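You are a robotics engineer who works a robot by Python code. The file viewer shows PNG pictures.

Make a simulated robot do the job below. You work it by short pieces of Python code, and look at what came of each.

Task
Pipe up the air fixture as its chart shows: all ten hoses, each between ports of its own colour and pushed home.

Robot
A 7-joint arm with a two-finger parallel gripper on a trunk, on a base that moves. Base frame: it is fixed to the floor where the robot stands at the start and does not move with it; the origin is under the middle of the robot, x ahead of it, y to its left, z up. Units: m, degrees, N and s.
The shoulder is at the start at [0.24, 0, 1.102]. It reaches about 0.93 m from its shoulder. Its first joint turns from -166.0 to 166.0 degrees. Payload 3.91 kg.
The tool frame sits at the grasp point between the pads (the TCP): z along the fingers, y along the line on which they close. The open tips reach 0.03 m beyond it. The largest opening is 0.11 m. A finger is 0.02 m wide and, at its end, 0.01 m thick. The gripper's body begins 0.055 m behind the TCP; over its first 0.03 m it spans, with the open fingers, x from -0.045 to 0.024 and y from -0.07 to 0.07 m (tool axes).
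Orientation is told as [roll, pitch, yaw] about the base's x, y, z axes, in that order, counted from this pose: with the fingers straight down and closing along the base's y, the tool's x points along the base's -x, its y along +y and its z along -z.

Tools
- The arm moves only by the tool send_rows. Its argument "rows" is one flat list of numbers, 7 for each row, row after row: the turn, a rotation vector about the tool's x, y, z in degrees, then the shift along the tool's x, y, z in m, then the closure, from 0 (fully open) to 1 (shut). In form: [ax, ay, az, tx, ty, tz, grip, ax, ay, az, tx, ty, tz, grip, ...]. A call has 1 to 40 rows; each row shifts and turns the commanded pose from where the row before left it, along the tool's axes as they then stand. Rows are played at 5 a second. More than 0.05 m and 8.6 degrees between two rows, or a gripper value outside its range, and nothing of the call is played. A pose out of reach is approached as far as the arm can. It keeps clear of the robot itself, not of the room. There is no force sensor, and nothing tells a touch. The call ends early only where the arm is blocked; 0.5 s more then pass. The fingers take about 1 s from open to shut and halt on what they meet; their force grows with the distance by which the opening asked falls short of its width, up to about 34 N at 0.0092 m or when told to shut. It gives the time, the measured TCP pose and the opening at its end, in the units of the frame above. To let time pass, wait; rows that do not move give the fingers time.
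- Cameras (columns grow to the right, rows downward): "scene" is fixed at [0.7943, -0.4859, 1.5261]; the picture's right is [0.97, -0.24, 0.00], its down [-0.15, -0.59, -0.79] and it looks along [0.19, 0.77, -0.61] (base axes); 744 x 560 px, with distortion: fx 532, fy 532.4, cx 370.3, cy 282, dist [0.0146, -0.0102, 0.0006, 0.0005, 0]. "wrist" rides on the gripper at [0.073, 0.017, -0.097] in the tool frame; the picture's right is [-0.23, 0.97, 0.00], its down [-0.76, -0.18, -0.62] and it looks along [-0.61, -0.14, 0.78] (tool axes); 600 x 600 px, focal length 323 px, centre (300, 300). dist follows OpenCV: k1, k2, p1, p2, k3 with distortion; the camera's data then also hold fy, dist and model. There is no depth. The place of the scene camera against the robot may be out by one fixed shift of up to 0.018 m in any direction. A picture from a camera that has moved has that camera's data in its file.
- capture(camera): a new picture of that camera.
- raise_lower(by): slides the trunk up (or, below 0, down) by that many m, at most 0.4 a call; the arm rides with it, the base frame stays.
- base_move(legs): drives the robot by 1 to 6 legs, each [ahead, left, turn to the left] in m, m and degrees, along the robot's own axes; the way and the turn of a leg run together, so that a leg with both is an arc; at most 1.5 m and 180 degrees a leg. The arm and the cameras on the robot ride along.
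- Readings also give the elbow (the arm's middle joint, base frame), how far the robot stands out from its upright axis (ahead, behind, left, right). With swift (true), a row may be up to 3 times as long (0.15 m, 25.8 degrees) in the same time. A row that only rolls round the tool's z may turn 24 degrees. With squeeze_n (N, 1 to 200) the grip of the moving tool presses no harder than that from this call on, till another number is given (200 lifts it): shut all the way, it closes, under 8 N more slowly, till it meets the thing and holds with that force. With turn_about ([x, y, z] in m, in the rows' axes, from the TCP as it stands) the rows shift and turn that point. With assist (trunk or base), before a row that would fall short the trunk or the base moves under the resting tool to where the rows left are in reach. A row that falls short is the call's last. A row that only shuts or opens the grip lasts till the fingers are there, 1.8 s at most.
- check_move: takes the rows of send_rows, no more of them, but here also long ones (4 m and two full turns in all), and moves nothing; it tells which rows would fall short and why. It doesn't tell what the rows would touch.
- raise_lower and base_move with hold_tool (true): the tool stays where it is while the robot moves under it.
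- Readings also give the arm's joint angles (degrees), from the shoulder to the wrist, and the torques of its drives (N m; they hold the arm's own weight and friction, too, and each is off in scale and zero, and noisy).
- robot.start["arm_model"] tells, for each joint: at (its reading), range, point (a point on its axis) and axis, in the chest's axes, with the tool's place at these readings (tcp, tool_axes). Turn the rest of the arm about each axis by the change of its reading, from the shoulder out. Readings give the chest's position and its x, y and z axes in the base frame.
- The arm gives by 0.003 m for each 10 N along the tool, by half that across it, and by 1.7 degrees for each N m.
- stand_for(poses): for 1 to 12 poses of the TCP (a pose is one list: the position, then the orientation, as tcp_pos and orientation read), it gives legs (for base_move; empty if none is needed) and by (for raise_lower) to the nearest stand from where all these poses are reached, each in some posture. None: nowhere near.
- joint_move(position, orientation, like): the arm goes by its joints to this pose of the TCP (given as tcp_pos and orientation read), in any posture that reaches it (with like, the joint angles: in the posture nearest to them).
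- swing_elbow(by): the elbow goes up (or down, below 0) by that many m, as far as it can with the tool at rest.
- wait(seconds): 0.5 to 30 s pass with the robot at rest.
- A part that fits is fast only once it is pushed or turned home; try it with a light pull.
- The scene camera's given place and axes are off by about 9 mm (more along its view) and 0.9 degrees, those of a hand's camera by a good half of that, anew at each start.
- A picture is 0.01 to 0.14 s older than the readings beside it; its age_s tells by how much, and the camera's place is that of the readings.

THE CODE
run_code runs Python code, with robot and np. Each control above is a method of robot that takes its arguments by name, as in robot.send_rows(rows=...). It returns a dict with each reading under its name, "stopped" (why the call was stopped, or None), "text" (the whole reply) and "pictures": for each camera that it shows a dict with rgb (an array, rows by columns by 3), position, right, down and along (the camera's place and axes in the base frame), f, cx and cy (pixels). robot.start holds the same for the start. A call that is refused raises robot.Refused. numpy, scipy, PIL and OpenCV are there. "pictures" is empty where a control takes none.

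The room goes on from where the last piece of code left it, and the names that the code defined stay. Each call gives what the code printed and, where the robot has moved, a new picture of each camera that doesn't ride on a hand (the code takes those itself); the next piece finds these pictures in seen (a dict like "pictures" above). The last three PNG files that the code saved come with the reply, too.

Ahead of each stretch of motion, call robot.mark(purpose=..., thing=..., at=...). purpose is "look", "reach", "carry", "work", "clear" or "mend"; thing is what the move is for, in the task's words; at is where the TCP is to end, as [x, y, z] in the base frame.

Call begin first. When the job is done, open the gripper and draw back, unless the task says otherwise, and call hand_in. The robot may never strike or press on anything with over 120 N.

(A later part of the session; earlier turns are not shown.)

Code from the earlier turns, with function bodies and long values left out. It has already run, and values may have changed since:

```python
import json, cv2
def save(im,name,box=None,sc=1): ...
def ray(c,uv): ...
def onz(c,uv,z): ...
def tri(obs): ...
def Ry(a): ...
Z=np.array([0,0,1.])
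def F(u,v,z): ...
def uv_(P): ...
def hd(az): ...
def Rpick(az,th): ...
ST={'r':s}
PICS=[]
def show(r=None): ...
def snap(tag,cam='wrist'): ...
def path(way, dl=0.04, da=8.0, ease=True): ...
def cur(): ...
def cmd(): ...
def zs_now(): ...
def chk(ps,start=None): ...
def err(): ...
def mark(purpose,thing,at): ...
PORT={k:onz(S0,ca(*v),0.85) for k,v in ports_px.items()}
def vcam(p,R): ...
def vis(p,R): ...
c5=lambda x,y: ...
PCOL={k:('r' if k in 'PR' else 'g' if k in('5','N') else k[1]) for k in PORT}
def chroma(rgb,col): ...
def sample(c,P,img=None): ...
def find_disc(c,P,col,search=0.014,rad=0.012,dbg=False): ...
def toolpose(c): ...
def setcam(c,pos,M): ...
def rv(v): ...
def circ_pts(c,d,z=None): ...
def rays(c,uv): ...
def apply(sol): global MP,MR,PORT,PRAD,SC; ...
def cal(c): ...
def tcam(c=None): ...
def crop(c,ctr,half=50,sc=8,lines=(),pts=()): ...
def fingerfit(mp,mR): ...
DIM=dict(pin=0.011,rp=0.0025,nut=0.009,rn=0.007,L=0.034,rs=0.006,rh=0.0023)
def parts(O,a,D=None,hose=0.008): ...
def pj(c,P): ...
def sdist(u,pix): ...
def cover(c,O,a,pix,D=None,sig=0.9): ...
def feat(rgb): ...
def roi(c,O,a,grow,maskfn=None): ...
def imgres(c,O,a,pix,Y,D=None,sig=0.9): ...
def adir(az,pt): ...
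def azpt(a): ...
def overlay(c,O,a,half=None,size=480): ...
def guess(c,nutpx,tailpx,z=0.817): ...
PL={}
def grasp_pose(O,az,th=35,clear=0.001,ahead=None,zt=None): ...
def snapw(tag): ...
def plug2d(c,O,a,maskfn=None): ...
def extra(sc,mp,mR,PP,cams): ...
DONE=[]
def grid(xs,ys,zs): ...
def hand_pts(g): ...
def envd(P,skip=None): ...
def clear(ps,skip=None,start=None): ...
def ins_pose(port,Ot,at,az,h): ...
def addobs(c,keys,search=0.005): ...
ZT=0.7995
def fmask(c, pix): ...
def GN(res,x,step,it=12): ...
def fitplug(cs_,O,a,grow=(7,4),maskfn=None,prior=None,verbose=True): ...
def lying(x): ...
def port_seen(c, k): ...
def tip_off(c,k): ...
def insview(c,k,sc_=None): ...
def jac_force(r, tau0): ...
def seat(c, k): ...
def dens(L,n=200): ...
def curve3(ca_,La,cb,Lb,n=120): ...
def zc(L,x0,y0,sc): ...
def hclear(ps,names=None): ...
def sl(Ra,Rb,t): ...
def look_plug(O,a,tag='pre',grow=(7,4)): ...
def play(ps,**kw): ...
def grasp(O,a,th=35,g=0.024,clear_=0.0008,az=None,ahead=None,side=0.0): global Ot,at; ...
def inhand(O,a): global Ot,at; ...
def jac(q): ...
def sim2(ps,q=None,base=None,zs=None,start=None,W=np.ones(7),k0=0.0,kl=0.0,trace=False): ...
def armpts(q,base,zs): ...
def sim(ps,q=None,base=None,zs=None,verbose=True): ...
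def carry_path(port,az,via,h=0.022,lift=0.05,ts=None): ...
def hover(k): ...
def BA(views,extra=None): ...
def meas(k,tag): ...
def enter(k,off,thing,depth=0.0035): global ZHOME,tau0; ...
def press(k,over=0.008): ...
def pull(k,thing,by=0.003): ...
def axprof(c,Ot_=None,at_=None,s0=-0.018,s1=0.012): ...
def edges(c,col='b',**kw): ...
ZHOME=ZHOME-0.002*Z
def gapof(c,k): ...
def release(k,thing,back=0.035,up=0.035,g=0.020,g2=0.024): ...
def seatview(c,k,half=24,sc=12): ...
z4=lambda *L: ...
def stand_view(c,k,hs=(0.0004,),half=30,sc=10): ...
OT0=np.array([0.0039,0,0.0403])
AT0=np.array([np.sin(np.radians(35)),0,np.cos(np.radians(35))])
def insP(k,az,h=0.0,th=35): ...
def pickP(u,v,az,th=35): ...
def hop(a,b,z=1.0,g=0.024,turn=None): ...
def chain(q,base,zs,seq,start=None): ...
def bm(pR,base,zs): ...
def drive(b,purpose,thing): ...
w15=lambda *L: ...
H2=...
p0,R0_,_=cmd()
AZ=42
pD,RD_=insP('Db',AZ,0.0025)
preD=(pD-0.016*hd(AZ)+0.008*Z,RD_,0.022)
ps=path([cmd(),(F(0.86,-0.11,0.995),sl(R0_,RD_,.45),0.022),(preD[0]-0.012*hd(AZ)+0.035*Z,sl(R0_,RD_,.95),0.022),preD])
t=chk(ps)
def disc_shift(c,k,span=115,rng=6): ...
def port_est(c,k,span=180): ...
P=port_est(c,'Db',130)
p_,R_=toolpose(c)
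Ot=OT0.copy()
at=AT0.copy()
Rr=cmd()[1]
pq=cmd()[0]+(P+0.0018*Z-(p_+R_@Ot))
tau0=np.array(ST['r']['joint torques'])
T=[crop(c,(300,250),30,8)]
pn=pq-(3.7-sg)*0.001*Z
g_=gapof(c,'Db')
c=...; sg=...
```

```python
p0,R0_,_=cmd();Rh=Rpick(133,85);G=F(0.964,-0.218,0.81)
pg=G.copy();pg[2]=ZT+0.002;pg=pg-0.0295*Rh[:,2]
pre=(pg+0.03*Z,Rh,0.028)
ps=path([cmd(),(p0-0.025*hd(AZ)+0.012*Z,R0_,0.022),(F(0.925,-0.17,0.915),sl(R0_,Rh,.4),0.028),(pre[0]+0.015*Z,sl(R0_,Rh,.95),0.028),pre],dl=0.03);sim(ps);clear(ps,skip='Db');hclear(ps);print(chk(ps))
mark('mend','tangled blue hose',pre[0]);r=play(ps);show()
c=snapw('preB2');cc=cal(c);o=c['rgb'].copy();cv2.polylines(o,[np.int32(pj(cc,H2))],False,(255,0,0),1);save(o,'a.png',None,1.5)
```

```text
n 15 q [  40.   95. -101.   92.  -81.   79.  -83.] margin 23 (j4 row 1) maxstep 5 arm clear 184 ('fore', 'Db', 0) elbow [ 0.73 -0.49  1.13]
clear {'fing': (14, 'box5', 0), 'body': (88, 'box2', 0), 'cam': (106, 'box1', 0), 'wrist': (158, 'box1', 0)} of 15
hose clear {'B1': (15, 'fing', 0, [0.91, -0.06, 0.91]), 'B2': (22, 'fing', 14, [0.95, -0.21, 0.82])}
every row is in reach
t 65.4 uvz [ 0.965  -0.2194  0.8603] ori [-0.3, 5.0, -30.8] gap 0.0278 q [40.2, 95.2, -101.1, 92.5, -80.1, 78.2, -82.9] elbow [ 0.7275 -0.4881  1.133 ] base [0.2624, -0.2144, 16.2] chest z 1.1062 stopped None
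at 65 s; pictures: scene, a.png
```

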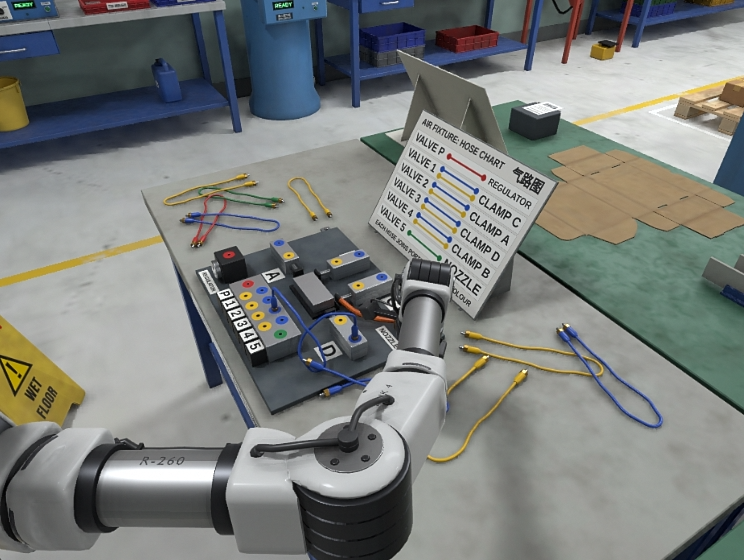

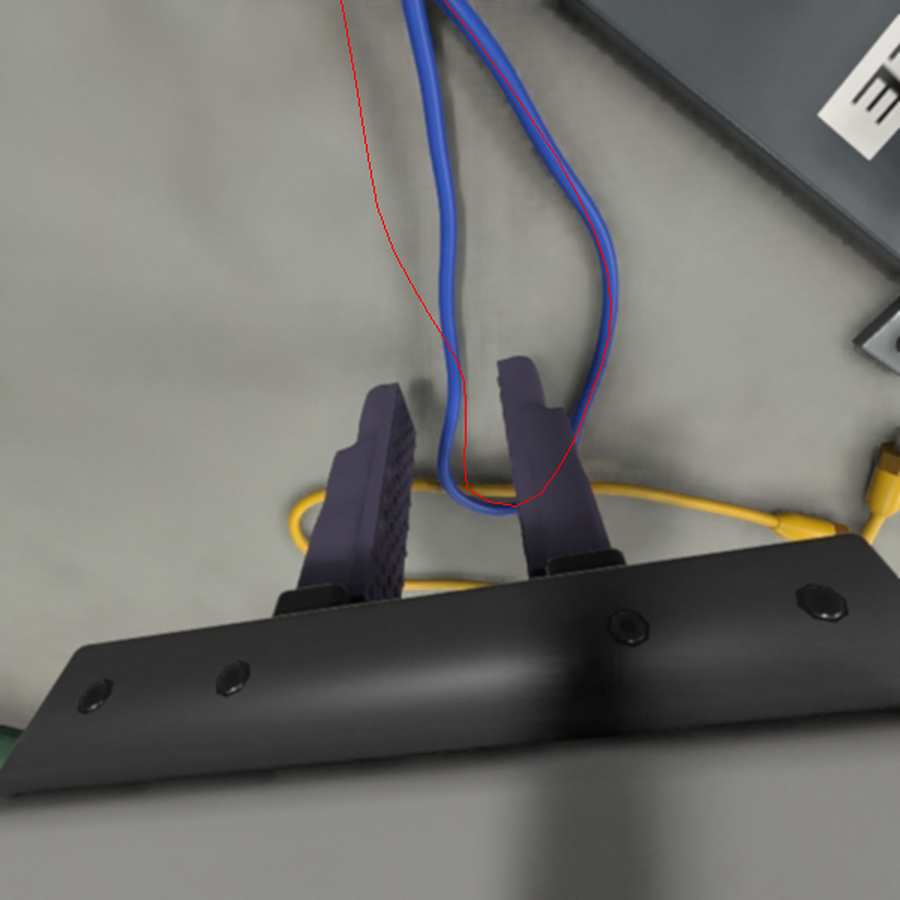

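```python
X=onz(cc,(455/1.5,360/1.5),0.808);print(uv_(X));lat=(X-G)@Rh[:,1];print(lat)
pg=pg+lat*Rh[:,1]
mark('mend','tangled blue hose',pg)
play(path([cmd(),(pg,Rh,0.028)],dl=0.015)+[(pg,Rh,0)]);show()
if ST['r']['finger_gap']>0.001:
    e=(F(1.07,-0.41,1.09),Rh,0)
    ps=path([cmd(),(pg+0.06*hd(-58)+0.02*Z,Rh,0),(pg+0.15*hd(-60)+0.09*Z,Rh,0),e],dl=0.022);sim(ps)
    mark('mend','tangled blue hose',e[0]);play(ps);show()
c=snapw('lift');s_=snap('lift','scene');save(c['rgb'],'a.png',None,1.2);save(s_['rgb'],'b.png',(250,230,700,560),3)
```

```text
[ 0.9625 -0.2158  0.808 ]
0.00036420666000168173
t 67.2 uvz [ 0.9661 -0.222   0.8302] ori [-0.1, 4.8, -30.7] gap 0.0039 q [39.8, 93.0, -103.3, 92.0, -82.5, 76.0, -82.9] elbow [ 0.7301 -0.4849  1.1145] base [0.2624, -0.2144, 16.2] chest z 1.1063 stopped None
n 18 q [  36.  108.  -93.   45.  -70.  103. -122.] margin 11 (j6 row 17) maxstep 3 arm clear 181 ('fore', 'Db', 0) elbow [ 0.73 -0.45  1.22]
t 71.3 uvz [ 1.069  -0.4095  1.089 ] ori [-0.1, 4.9, -30.7] gap 0.0039 q [36.2, 108.2, -92.5, 46.1, -70.9, 103.4, -121.5] elbow [ 0.7283 -0.4538  1.2177] base [0.2624, -0.2144, 16.2] chest z 1.1062 stopped None
at 71 s; pictures: scene, a.png, b.png
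```

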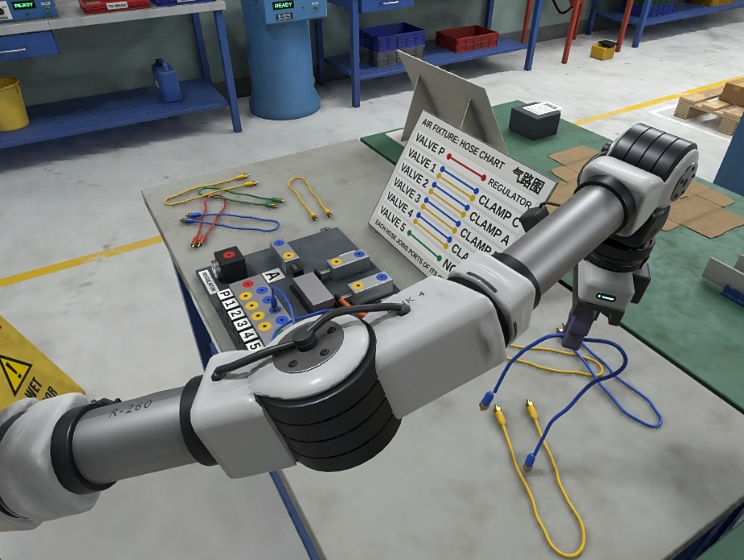

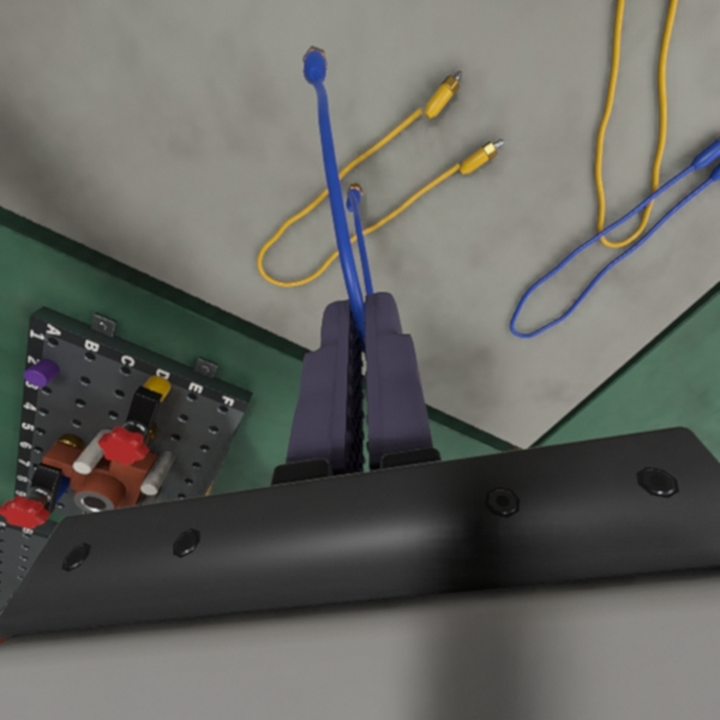

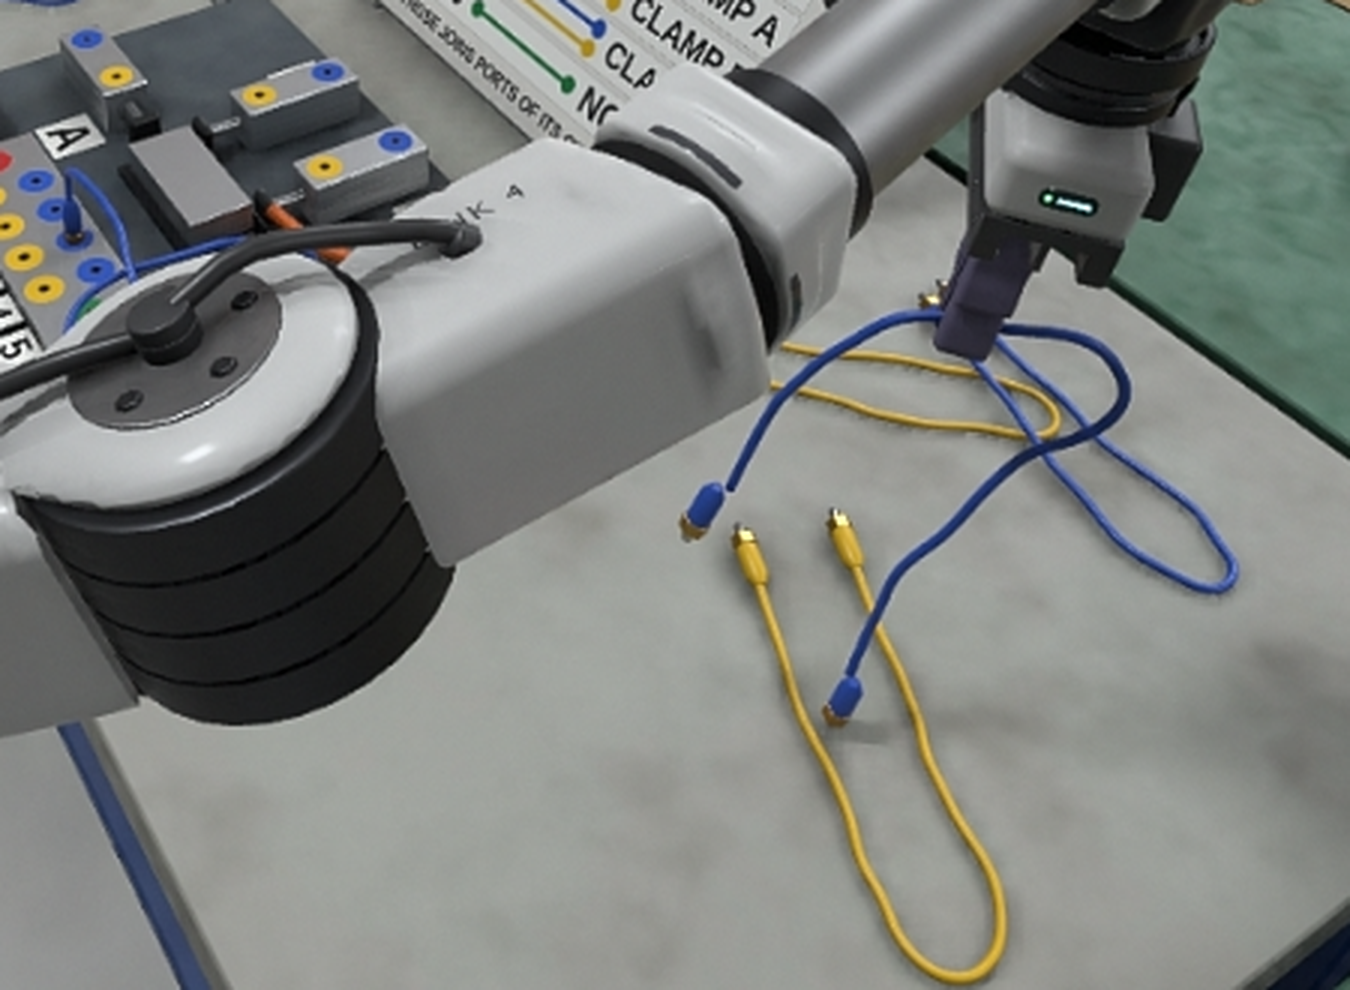

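```python
cS=cal(s_);cW=cal(c)
for a_,b_ in(((835,714),(355,190)),((693,527),(314,52))):
    P,e=tri([(cS,zc([a_],250,230,3)[0]),(cW,zc([b_],0,0,1.2)[0])]);print(uv_(P),e)
Rl=Rpick(90,80)
e=(F(0.845,-0.445,0.836),Rl,0)
ps=path([cmd(),(F(0.97,-0.32,1.10),sl(Rh,Rl,.6),0),(F(0.895,-0.275,1.075),Rl,0),(F(0.868,-0.335,0.965),Rl,0),e],dl=0.03);sim(ps);clear(ps);print(chk(ps))
mark('mend','tangled blue hose',e[0]);play(ps+[(e[0],Rl,0.026)]);show()
c=snapw('laid');s_=snap('laid','scene');save(c['rgb'],'a.png',None,1.2)
```

```text
[ 1.058  -0.4121  0.8068] [array([0.6, 0.1]), array([-0.2, -0.9])]
[ 0.9992 -0.3458  0.9183] [array([-2.3, -0.9]), array([1. , 6.3])]
n 19 q [  79.   99. -107.  111.  -78.   67.  -63.] margin 8 (j2 row 7) maxstep 11 arm clear 192 ('fore', 'box0', 18) elbow [ 0.53 -0.62  1.15]
clear {'fing': (4, 'box0', 18), 'body': (85, 'box0', 18), 'cam': (134, 'box0', 18), 'wrist': (145, 'box0', 18)} of 19
every row is in reach
t 78.4 uvz [ 0.8451 -0.4446  0.834 ] ori [-0.1, 9.8, -73.6] gap 0.026 q [80.8, 91.4, -100.7, 111.4, -83.7, 74.9, -61.7] elbow [ 0.523  -0.6294  1.1039] base [0.2624, -0.2144, 16.2] chest z 1.1013 stopped None
at 78 s; pictures: scene, a.png
```

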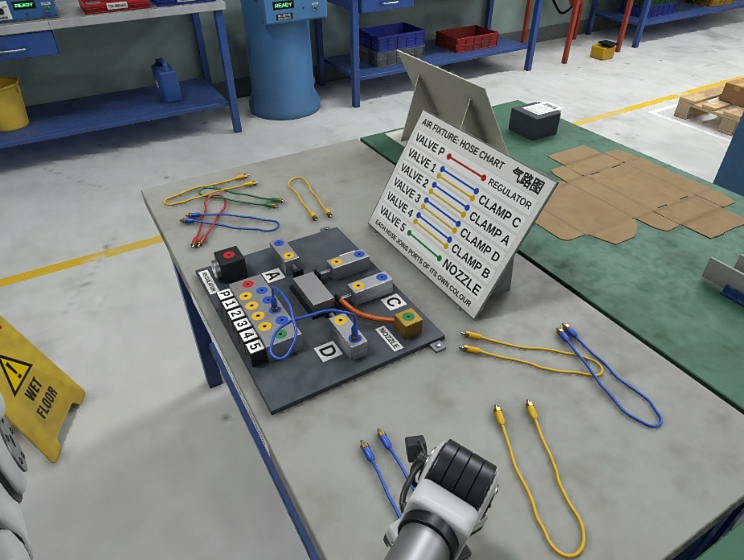

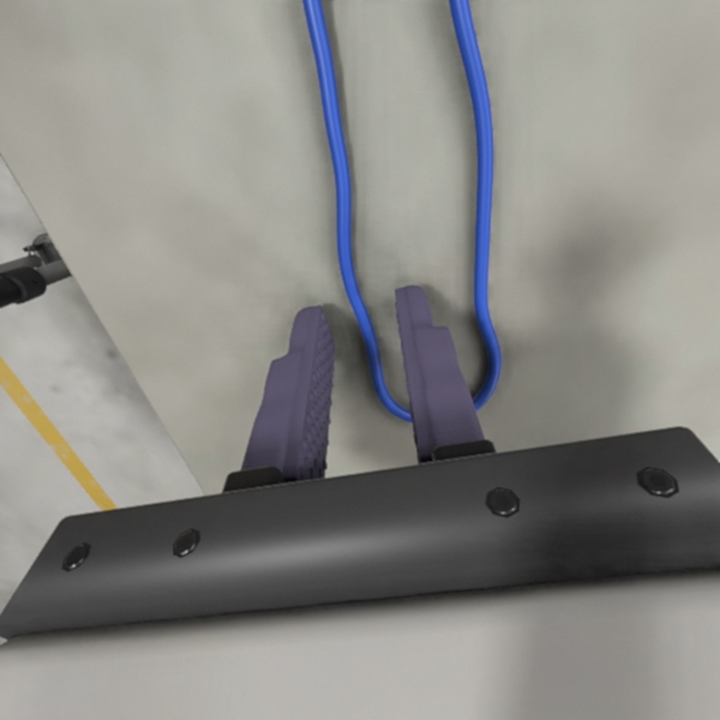

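```python
S20=s_;cS=cal(S20)
save(S20['rgb'],'a.png',(230,260,390,380),8)
for nm,n,t in[('B2a',(363.5,444),(370,460)),('B2b',(380,433),(388,448)),('Y1a',(497.5,409),(503,424)),('Y1b',(529,404),(535,418))]:
    O,a=guess(cS,n,t,z=0.806);print(nm,end=' ');PL[nm]=fitplug([cS],O,a,prior=lying)
save(np.hstack([overlay(cS,*PL[k],size=360) for k in('B2a','B2b','Y1a','Y1b')]),'b.png')
```

```text
B2a O [ 0.8633 -0.2528  0.8061] az,pitch [85.9  2.5] sd [0.4 0.7 0.1] [1.3 3.7] shift []
B2b O [ 0.8966 -0.2477  0.8061] az,pitch [87.9  1.2] sd [0.4 0.7 0.1] [1.5 3.7] shift []
Y1a O [ 1.0884 -0.3048  0.8061] az,pitch [64.7 -0.3] sd [0.4 0.9 0.1] [1.3 3.1] shift []
Y1b O [ 1.1418 -0.3228  0.8061] az,pitch [64.  -1.6] sd [0.4 1.  0.1] [1.5 2.9] shift []
at 78 s; pictures: a.png, b.png
```

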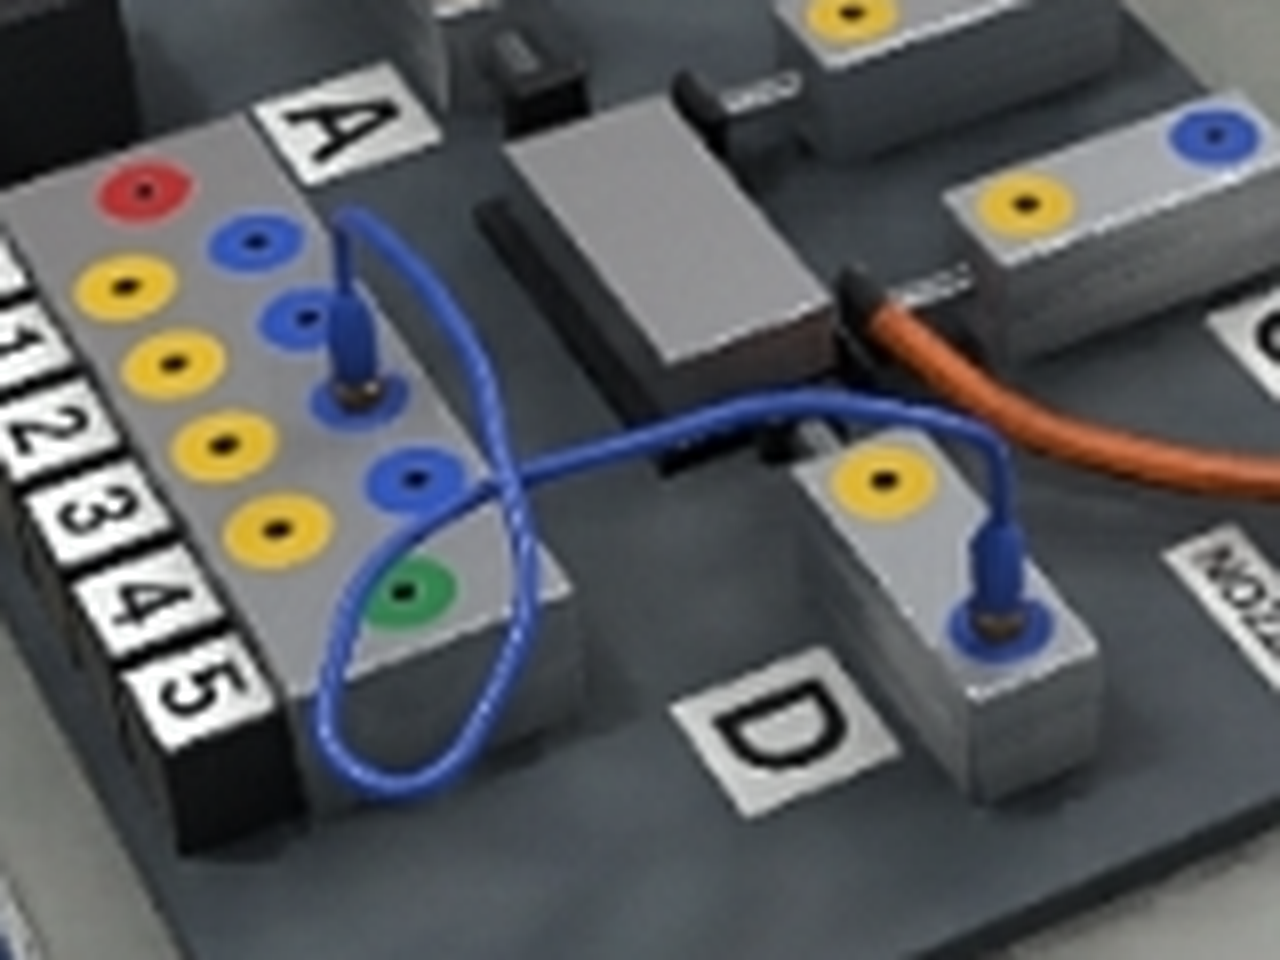

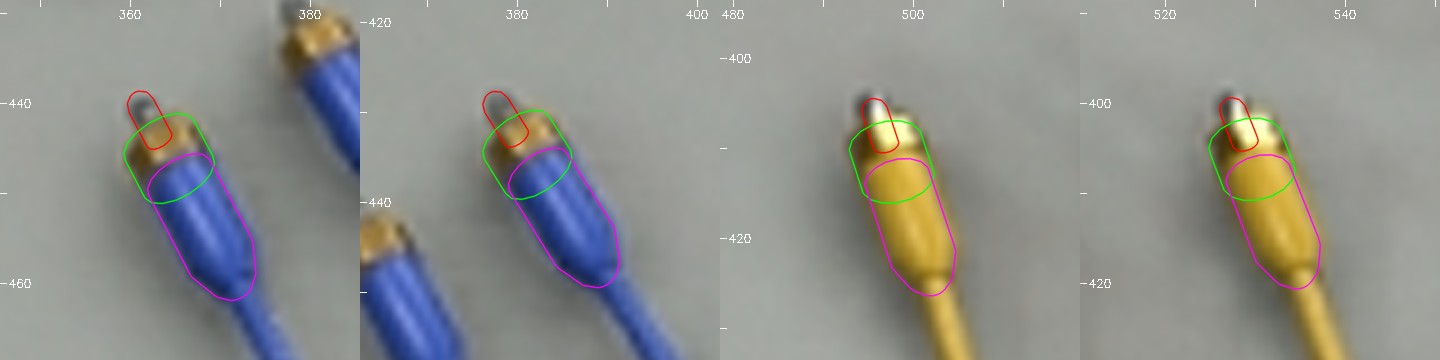

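```python
AHEAD=0.0062
def pre_of(O,a,th=35,g=0.024,h=0.018,az=None):
    pg,Rg=grasp_pose(O,azpt(a)[0] if az is None else az,th,0.0008,ahead=AHEAD);return (pg+h*Z,Rg,g)
O,a=PL['B2a'];pre=pre_of(O,a,g=0.024);p0,R0_,g0=cmd();pre=(pre[0],pre[1],0.026)
ps=path([cmd(),(p0+0.025*Z,sl(R0_,pre[1],.1),0.026),((p0+pre[0])/2+0.04*Z,sl(R0_,pre[1],.6),0.026),pre],dl=0.035);sim(ps);clear(ps)
mark('reach','second blue hose',pre[0]);r=play(ps);show()
c,O,a=look_plug(O,a)
```

```text
n 8 q [ 81.  68. -96. 109. -63.  65. -68.] margin 32 (j2 row 0) maxstep 6 arm clear 109 ('elbow', 'box0', 7) elbow [ 0.52 -0.6   0.96]
clear {'fing': (17, 'box0', 7), 'body': (39, 'box0', 7), 'cam': (152, 'box0', 0), 'wrist': (75, 'box0', 7)} of 8
t 80.5 uvz [ 0.8587 -0.2876  0.8425] ori [0.1, 54.9, -77.9] gap 0.026 q [81.2, 68.0, -96.4, 109.7, -63.6, 64.4, -68.0] elbow [ 0.52   -0.6028  0.9653] base [0.2624, -0.2144, 16.2] chest z 1.1014 stopped None
O [ 0.8628 -0.253   0.8061] az,pitch [85.3 -1.4] sd [0.1 0.2 0.1] [0.2 1.3] shift []
at 80 s; pictures: scene, a.png
```

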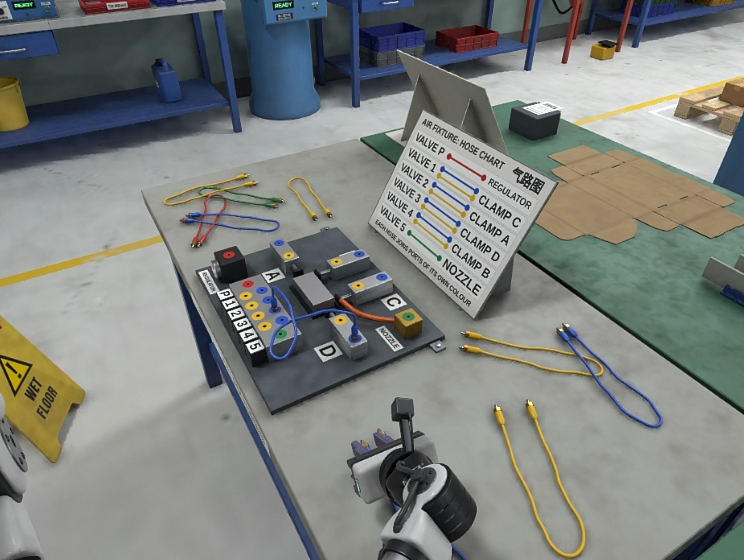

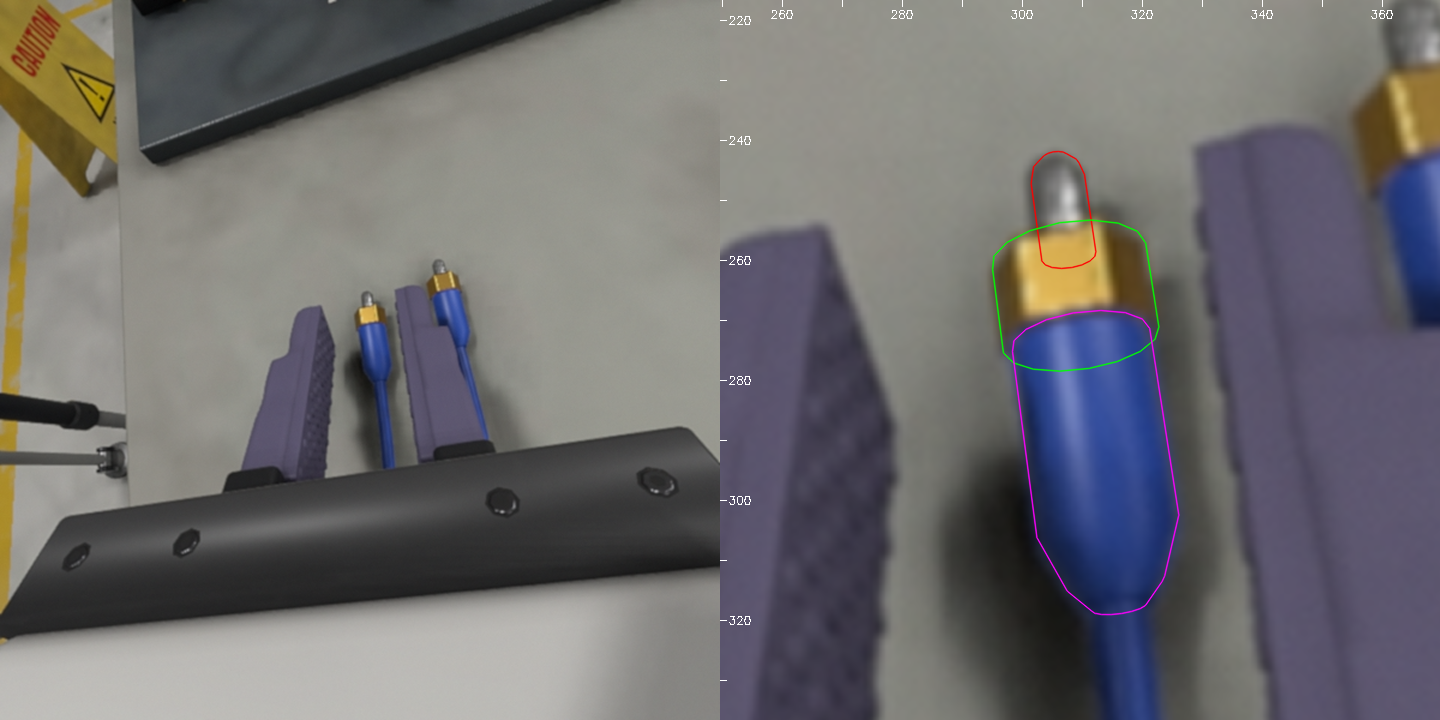

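```python
def rebias(c,gain=0.3):
    # nudge the tracked commanded pose toward the readings (only when the hand is unloaded)
    c2=dict(c);c2['cmd']=None;p,R=toolpose(c2);p0,R0,g=cmd();ST['cmd']=(p0+gain*(p-p0),sl(R0,R,gain),g);return uv_(p-p0)*1000
for cc_ in PICS[-12:]:
    if cc_['cam']=='wrist' and cc_.get('cmd') is not None:
        c2=dict(cc_);c2['cmd']=None;print(cc_['tag'],(uv_(toolpose(c2)[0]-cc_['cmd'][0])*1000).round(1))
rebias(c,0.6)
mark('reach','second blue hose',pre[0]-0.018*Z)
W=grasp(O,a,g=0.026,ahead=AHEAD)
for az in(-15,0,15):
    ps=carry_path('4b',az,[(0.85,-0.11,1.0)],lift=0.07);print(az);sim(ps);clear(ps)
```

```text
preD [-1.1 -1.3 -1. ]
preB2 [-0.5 -0.  -0.3]
lift [-0.6 -0.1 -0.9]
laid [ 0.2 -0.1 -1.3]
pre [-1.9  0.3 -0.2]
t 82.1 uvz [ 0.8592 -0.2904  0.8256] ori [-0.1, 55.0, -78.3] gap 0.0122 q [81.5, 66.7, -97.9, 108.5, -64.5, 63.8, -69.4] elbow [ 0.5131 -0.6017  0.9543] base [0.2624, -0.2144, 16.2] chest z 1.1013 stopped None
(array([-0.6212, -1.7277,  0.5156]), array([ 0.2061, -0.0001, -0.0743])) [-0.32, 16.51, 6.35, 2.31, -0.08, -0.38, 0.01]
O [ 0.8627 -0.2539  0.8061] az,pitch [85.5 -1.7] sd [0.1 0.2 0.1] [0.3 1.2] shift []
in hand [ 4.7  0.1 40.8] [ 0.549  -0.0028  0.8358] theta 33.3
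-15
n 17 q [   3.  113. -109.  114. -104.   83.  -52.] margin 8 (j2 row 14) maxstep 7 arm clear 113 ('elbow', 'box0', 0) elbow [ 0.77 -0.26  1.23]
clear {'fing': (10, '3b', 16), 'body': (42, 'box0', 0), 'cam': (92, 'box2', 16), 'wrist': (78, 'box0', 0)} of 17
0
n 18 q [   9.  111. -106.  120. -111.   78.  -64.] margin 10 (j2 row 15) maxstep 6 arm clear 112 ('elbow', 'box0', 0) elbow [ 0.77 -0.3   1.22]
clear {'fing': (11, '3b', 17), 'body': (42, 'box0', 0), 'cam': (98, 'box2', 17), 'wrist': (78, 'box0', 0)} of 18
15
n 19 q [  16.  108. -103.  124. -117.   72.  -78.] margin 14 (j2 row 16) maxstep 7 arm clear 112 ('elbow', 'box0', 0) elbow [ 0.77 -0.34  1.21]
clear {'fing': (12, '3b', 18), 'body': (41, 'box0', 0), 'cam': (96, 'box2', 18), 'wrist': (78, 'box0', 0)} of 19
at 82 s; pictures: scene, a.png
```

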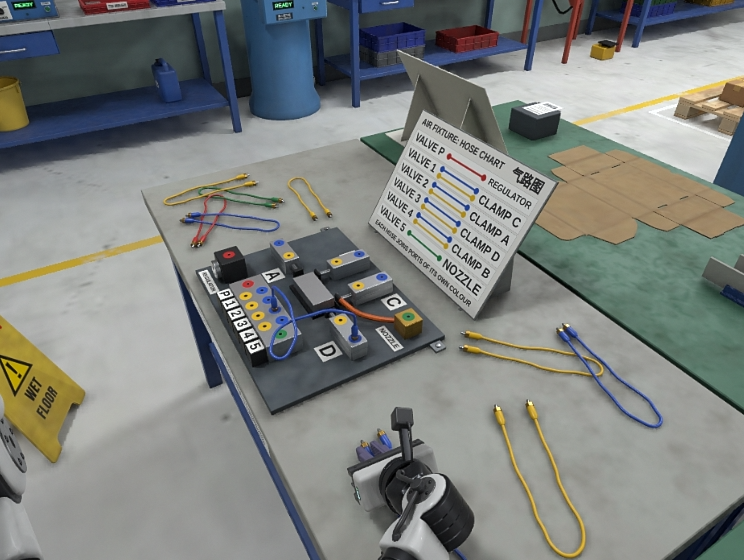

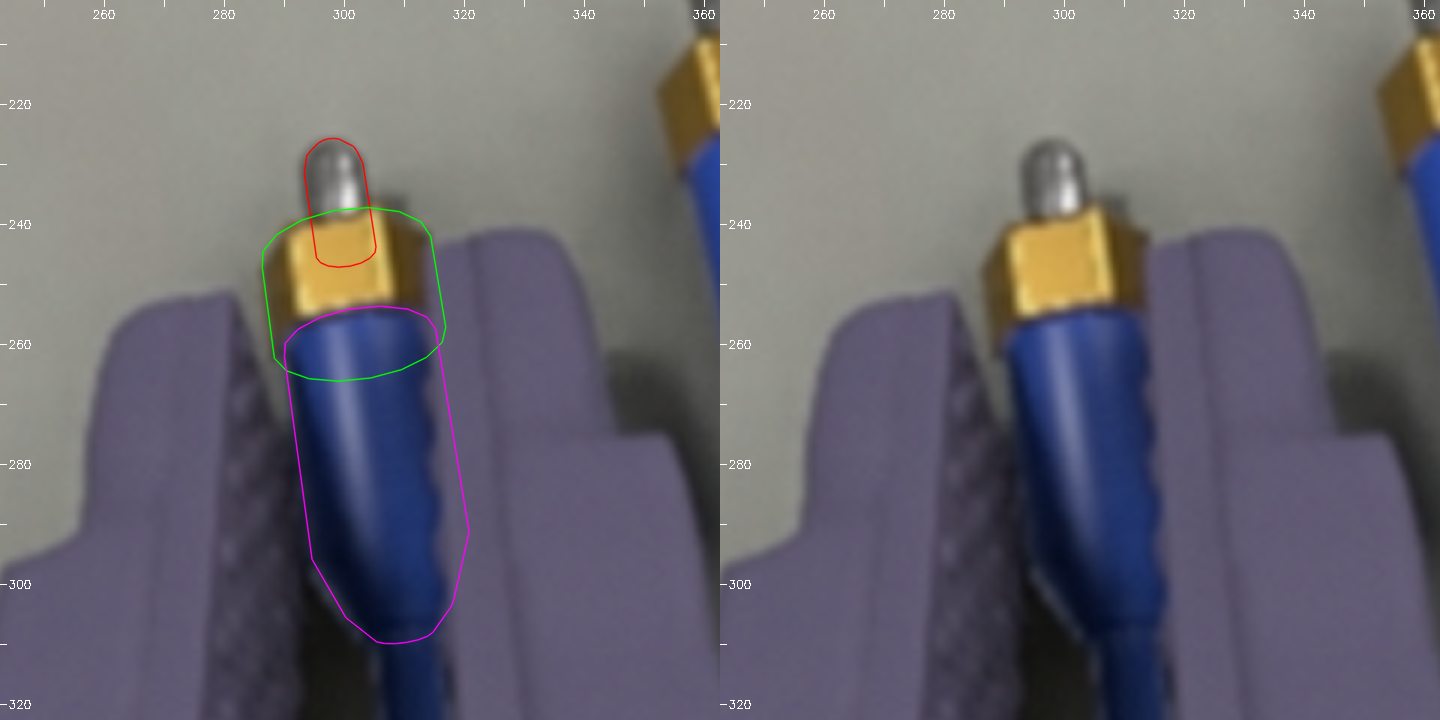

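```python
def carry_path(port,az,via,h=0.020,lift=0.05,ts=None,back=0.015,upp=0.03,Rmid=None):
    pg,Rg,_=cmd();ph,Rh=ins_pose(port,Ot,at,az,h);n=len(via);ts=ts or [(i+1)/(n+1) for i in range(n)]
    if Rmid is None: RR=lambda t:sl(Rg,Rh,t)
    else: RR=lambda t:sl(Rg,Rmid,2*t) if t<.5 else sl(Rmid,Rh,2*t-1)
    return path([cmd(),(pg+lift*Z,RR(.06),0)]+[(F(*v),RR(t),0) for v,t in zip(via,ts)]+[(ph+upp*Z-back*hd(az),RR(.98),0),(ph,Rh,0)])
def hover(k):
    c=snapw('hover');s_=snap('hover','scene');p_,R_=toolpose(c);P=port_est(c,k);tip=p_+R_@(Ot+at*DIM['pin']);o=tip-P
    print('tip-port',(uv_(o)*1000).round(1),'tilt',np.degrees(uv_(R_@at)[:2]).round(1))
    save(np.hstack([cv2.resize(c['rgb'],(640,640),interpolation=cv2.INTER_CUBIC),insview(c,k)[:,:640]]),'a.png');return c,o
ps=carry_path('4b',3,[(0.835,-0.11,1.0)],lift=0.07,back=0.025,upp=0.04);sim(ps);clear(ps);print(chk(ps))
mark('carry','second blue hose to valve 4',ps[-1][0]);r=play(ps);show()
c,o=hover('4b')
```

```text
n 19 q [  10.  111. -106.  121. -112.   76.  -66.] margin 9 (j2 row 16) maxstep 6 arm clear 112 ('elbow', 'box0', 0) elbow [ 0.77 -0.3   1.22]
clear {'fing': (11, '3b', 18), 'body': (41, 'box0', 0), 'cam': (97, 'box2', 18), 'wrist': (78, 'box0', 0)} of 19
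every row is in reach
t 86.4 uvz [0.8284 0.0292 0.9077] ori [0.3, -33.4, 19.0] gap 0.0122 q [11.2, 105.6, -102.8, 121.3, -115.5, 81.5, -68.0] elbow [ 0.7827 -0.3148  1.1893] base [0.2624, -0.2144, 16.2] chest z 1.1014 stopped None
port 4b shift px [-1.2  0.7] contrast 36 est-map [ 0.1 -0.6  0.2]
tip-port [-0.2  0.1  9.4] tilt [0.1 0.1]
at 86 s; pictures: scene, a.png
```

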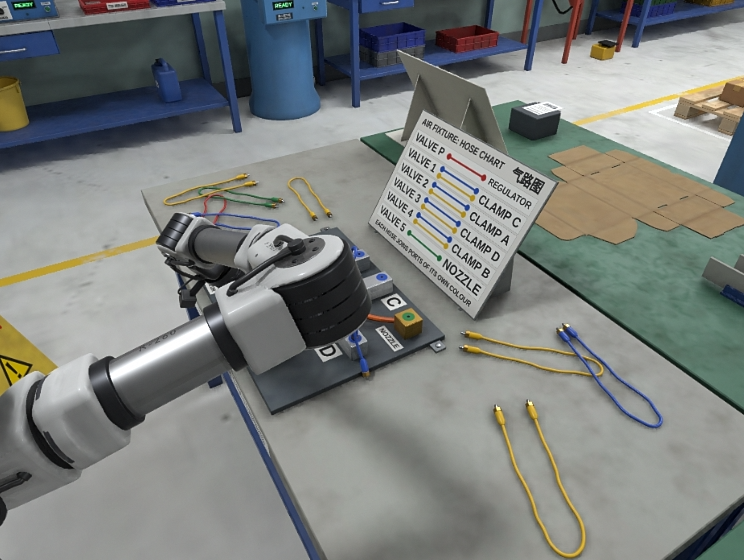

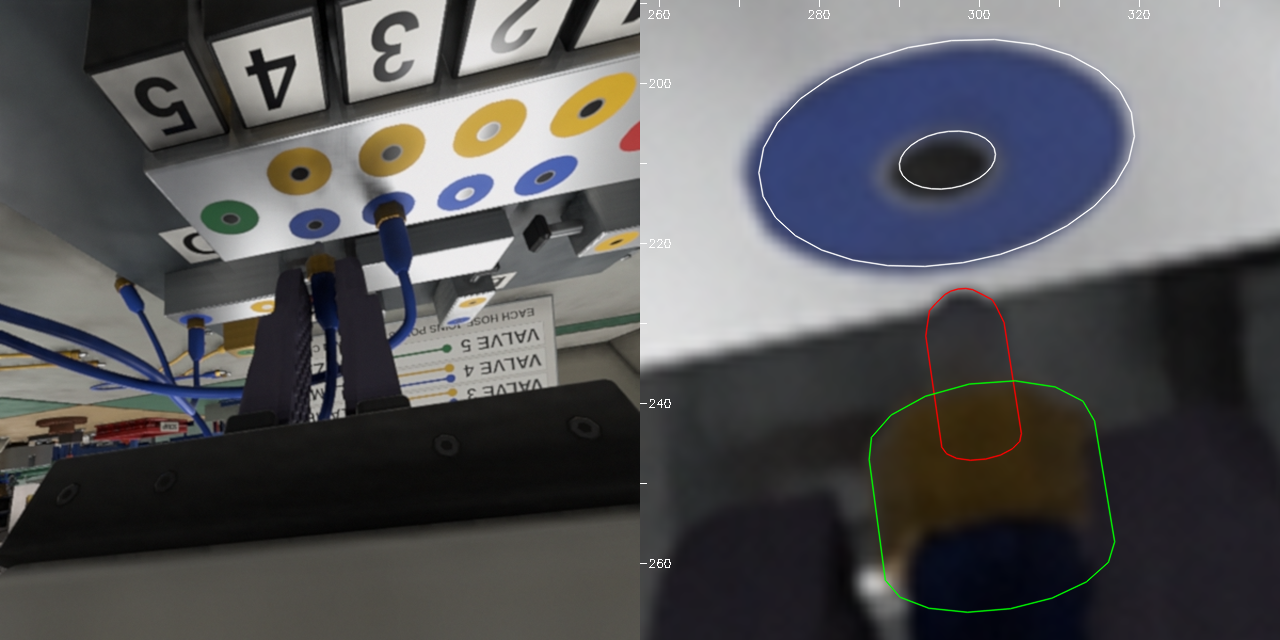

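```python
def meas(k,tag):
    c=snapw(tag);c['cmd']=None;f=jac_force(ST['r'],tau0);sg=seat(c,k);e=edges(c,PCOL[k]);gp=round(float(sg-np.mean(e)),2)
    print(tag,'err',err()[0].round(1),'force',f,'seat',sg,'edges',[float(x) for x in e],'GAP',gp,'fingers',ST['r']['finger_gap']);TT.append(crop(c,(300,245),30,6));return c,f,sg,gp
def insert(k,off,thing,over=0.0065,depth=0.0035):
    global tau0,ZHOME,TT
    TT=[];p,R,_=cmd();top=(p-off+0.0025*Z,R,0);ZHOME=p-off-DIM['pin']*Z;tau0=np.array(ST['r']['joint torques'])
    mark('work',thing,ZHOME)
    play(path([cmd(),top],dl=0.006)+path([top,(p-off-depth*Z,R,0)],dl=0.003))
    c,f,sg,gp=meas(k,'enter');ST['enter']=(cmd()[0].copy(),sg,f[2]);ok=f[2]<5.5 and sg<8.6
    if ok:
        ZHOME=cmd()[0]-(sg-max(f[2],0)*0.3)*0.001*Z
        play(path([cmd(),(ZHOME-over*Z,R,0)],dl=0.004));c,f,sg,gp=meas(k,'press');ST['press']=(sg,gp,f[2])
    save(np.hstack(TT),'a.png');return ok
def finish(k,thing,g=0.021,by=0.0013,lim=0.85):
    R=cmd()[1];pn=ZHOME+ST['press'][0]*0.001*Z
    mark('work','light pull on '+thing,pn+by*Z);play(path([cmd(),(pn+by*Z,R,0)],dl=0.005));c,f,sg,gp=meas(k,'pull');ok=sg-ST['press'][0]<0.45
    if ok:
        mark('clear',thing,cmd()[0]);play([(cmd()[0],R,g)]);c,f,sg,gp=meas(k,'open')
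        if k not in DONE: DONE.append(k)
    save(np.hstack(TT),'a.png');return ok
ok=insert('4b',o,'second blue hose into valve 4')
if ok and ST['press'][1]<0.75 and ST['press'][2]>10.5: finish('4b','second blue hose at valve 4',g=0.019)
```

```text
enter err [-1.3  0.8  0.5] force [ 0.7 -0.1  1.6] seat 8.0 edges [-0.6, -0.3] GAP 8.45 fingers 0.0122
press err [-0.2  0.   6.3] force [ 0.3 -1.9 10.8] seat -0.3 edges [-0.5, -1.1] GAP 0.5 fingers 0.0122
pull err [ 0.2  0.  -1. ] force [ 1.8  0.6 -0.4] seat -0.3 edges [-0.5, -1.0] GAP 0.45 fingers 0.0122
open err [ 0.3  0.3 -0.8] force [ 0.7  0.3 -0.3] seat -0.1 edges [-0.6, -0.7] GAP 0.55 fingers 0.0193
at 90 s; pictures: scene, a.png
```

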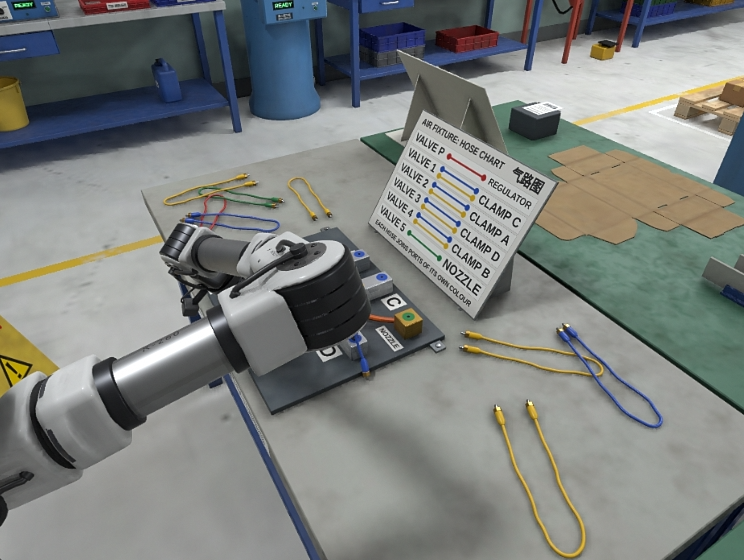

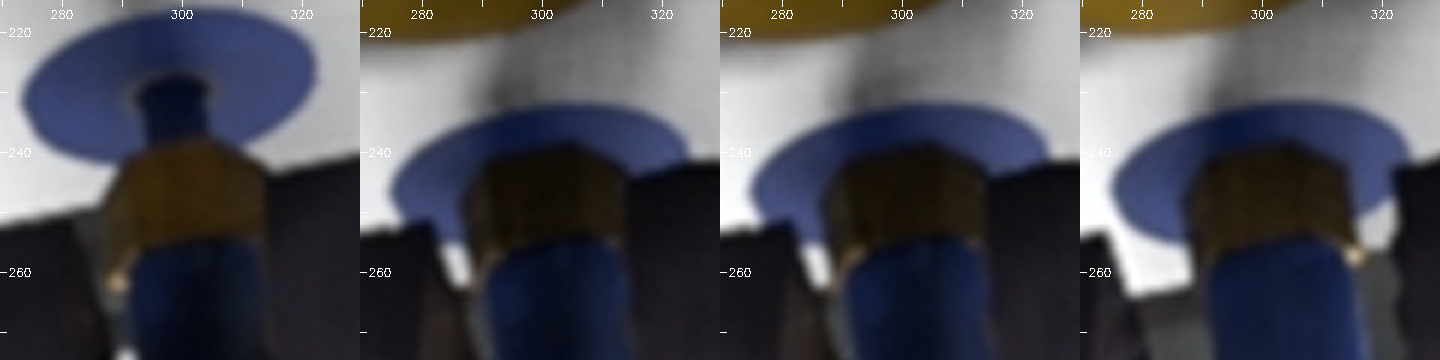

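```python
def retreat(k,thing,back=0.03,up=0.05,side=0.0,fwd=0.0):
    p0,R0_,g=cmd();d=R0_[:,2].copy();d[2]=0;d/=np.linalg.norm(d)
    e=(p0-back*R0_[:,2]+up*Z+side*R0_[:,1]-fwd*d,R0_,g)
    ps=path([cmd(),(p0-0.018*R0_[:,2]+0.004*Z,R0_,g),e],dl=0.03);sim(ps);clear(ps,skip=k);mark('clear',thing,e[0]);play(ps);show()
    c=snapw('off');s_=snap('off','scene');save(c['rgb'],'a.png',None,1.5);return c,s_
c,s_=retreat('4b','second blue hose at valve 4',back=0.04,up=0.04,fwd=0.015)
```

```text
n 4 q [  12.  110.  -95.  126. -108.   86.  -67.] margin 13 (j2 row 3) maxstep 3 arm clear 181 ('fore', 'box2', 0) elbow [ 0.77 -0.32  1.22]
clear {'fing': (8, '3b', 0), 'body': (80, '3b', 0), 'cam': (95, 'box2', 0), 'wrist': (132, 'box2', 0)} of 4
t 91.7 uvz [0.7922 0.0285 0.9624] ori [0.0, -33.3, 19.4] gap 0.0193 q [12.2, 108.2, -94.1, 125.9, -108.7, 88.1, -67.4] elbow [ 0.7761 -0.32    1.2129] base [0.2625, -0.2144, 16.2] chest z 1.103 stopped None
at 92 s; pictures: scene, a.png
```

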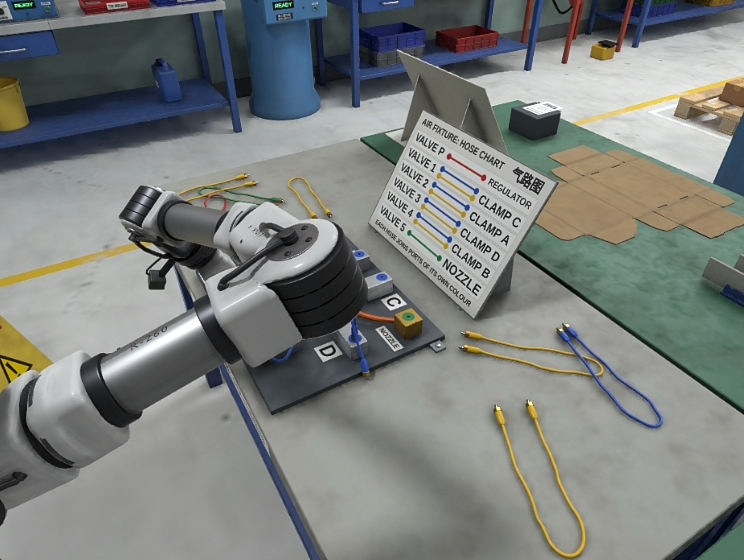

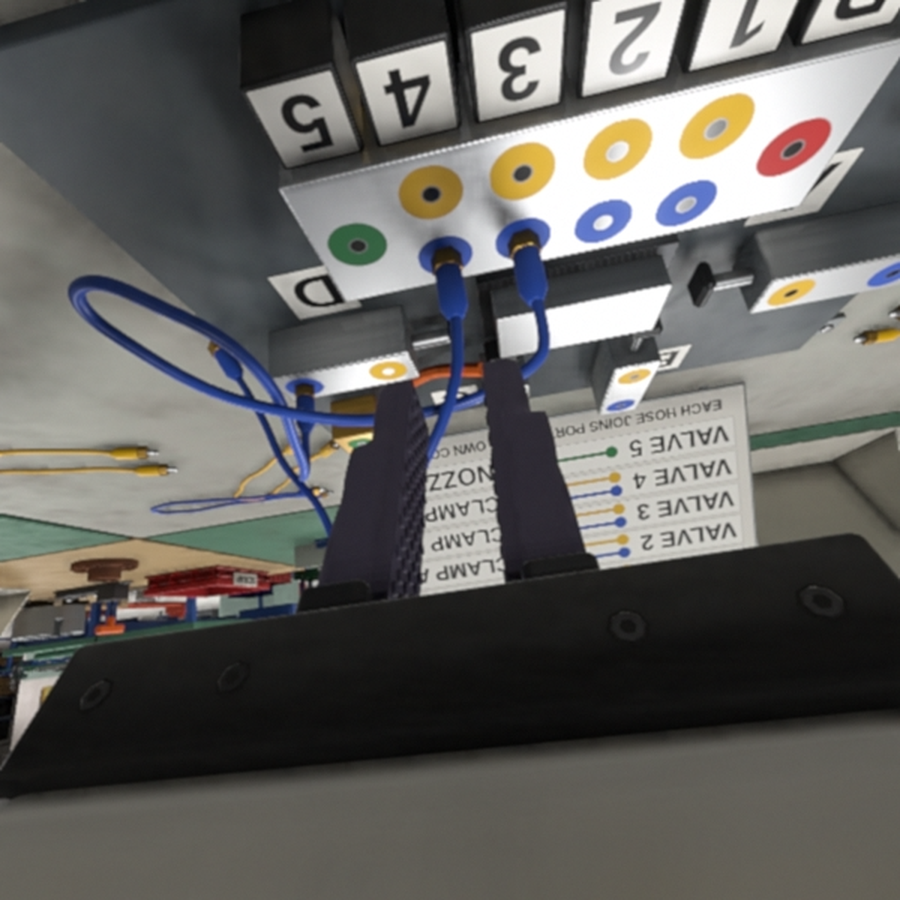

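```python
Wo,So=c,s_;cW=cal(Wo);cS=cal(So)
n,e=tri([(cS,(367,375.5)),(cW,(142.5,232.5))]);t,e2=tri([(cS,(361.5,358)),(cW,(159,252))]);print(uv_(n),e,uv_(t),e2)
a=(n-t)/np.linalg.norm(n-t);O=n+0.004*a;print(azpt(a))
Wp=[x for x in PICS if x['tag']=='open'][-1]
O,a=fitplug([cS,cal(Wp)],O,a);PL['f']=(O,a)
save(np.hstack([overlay(cS,O,a),overlay(cal(Wp),O,a),overlay(cW,O,a)]),'a.png');print('tip',uv_(O+0.01*a))
```

```text
[ 0.9366 -0.1356  0.811 ] [array([ 0.2, -0.4]), array([-0.6, -0.6])] [ 0.936  -0.1169  0.8377] [array([ 0. , -0.1]), array([-0.1, -0.1])]
(np.float64(-88.19011068412229), np.float64(-54.96057222324745))
O [ 0.9398 -0.1345  0.8095] az,pitch [-80.3 -57.6] sd [0.6 0.4 0.5] [1.2 0.5] shift [ 0.8  0.3  1.  -0.5]
tip [ 0.9407 -0.1398  0.8011]
at 92 s; pictures: a.png
```

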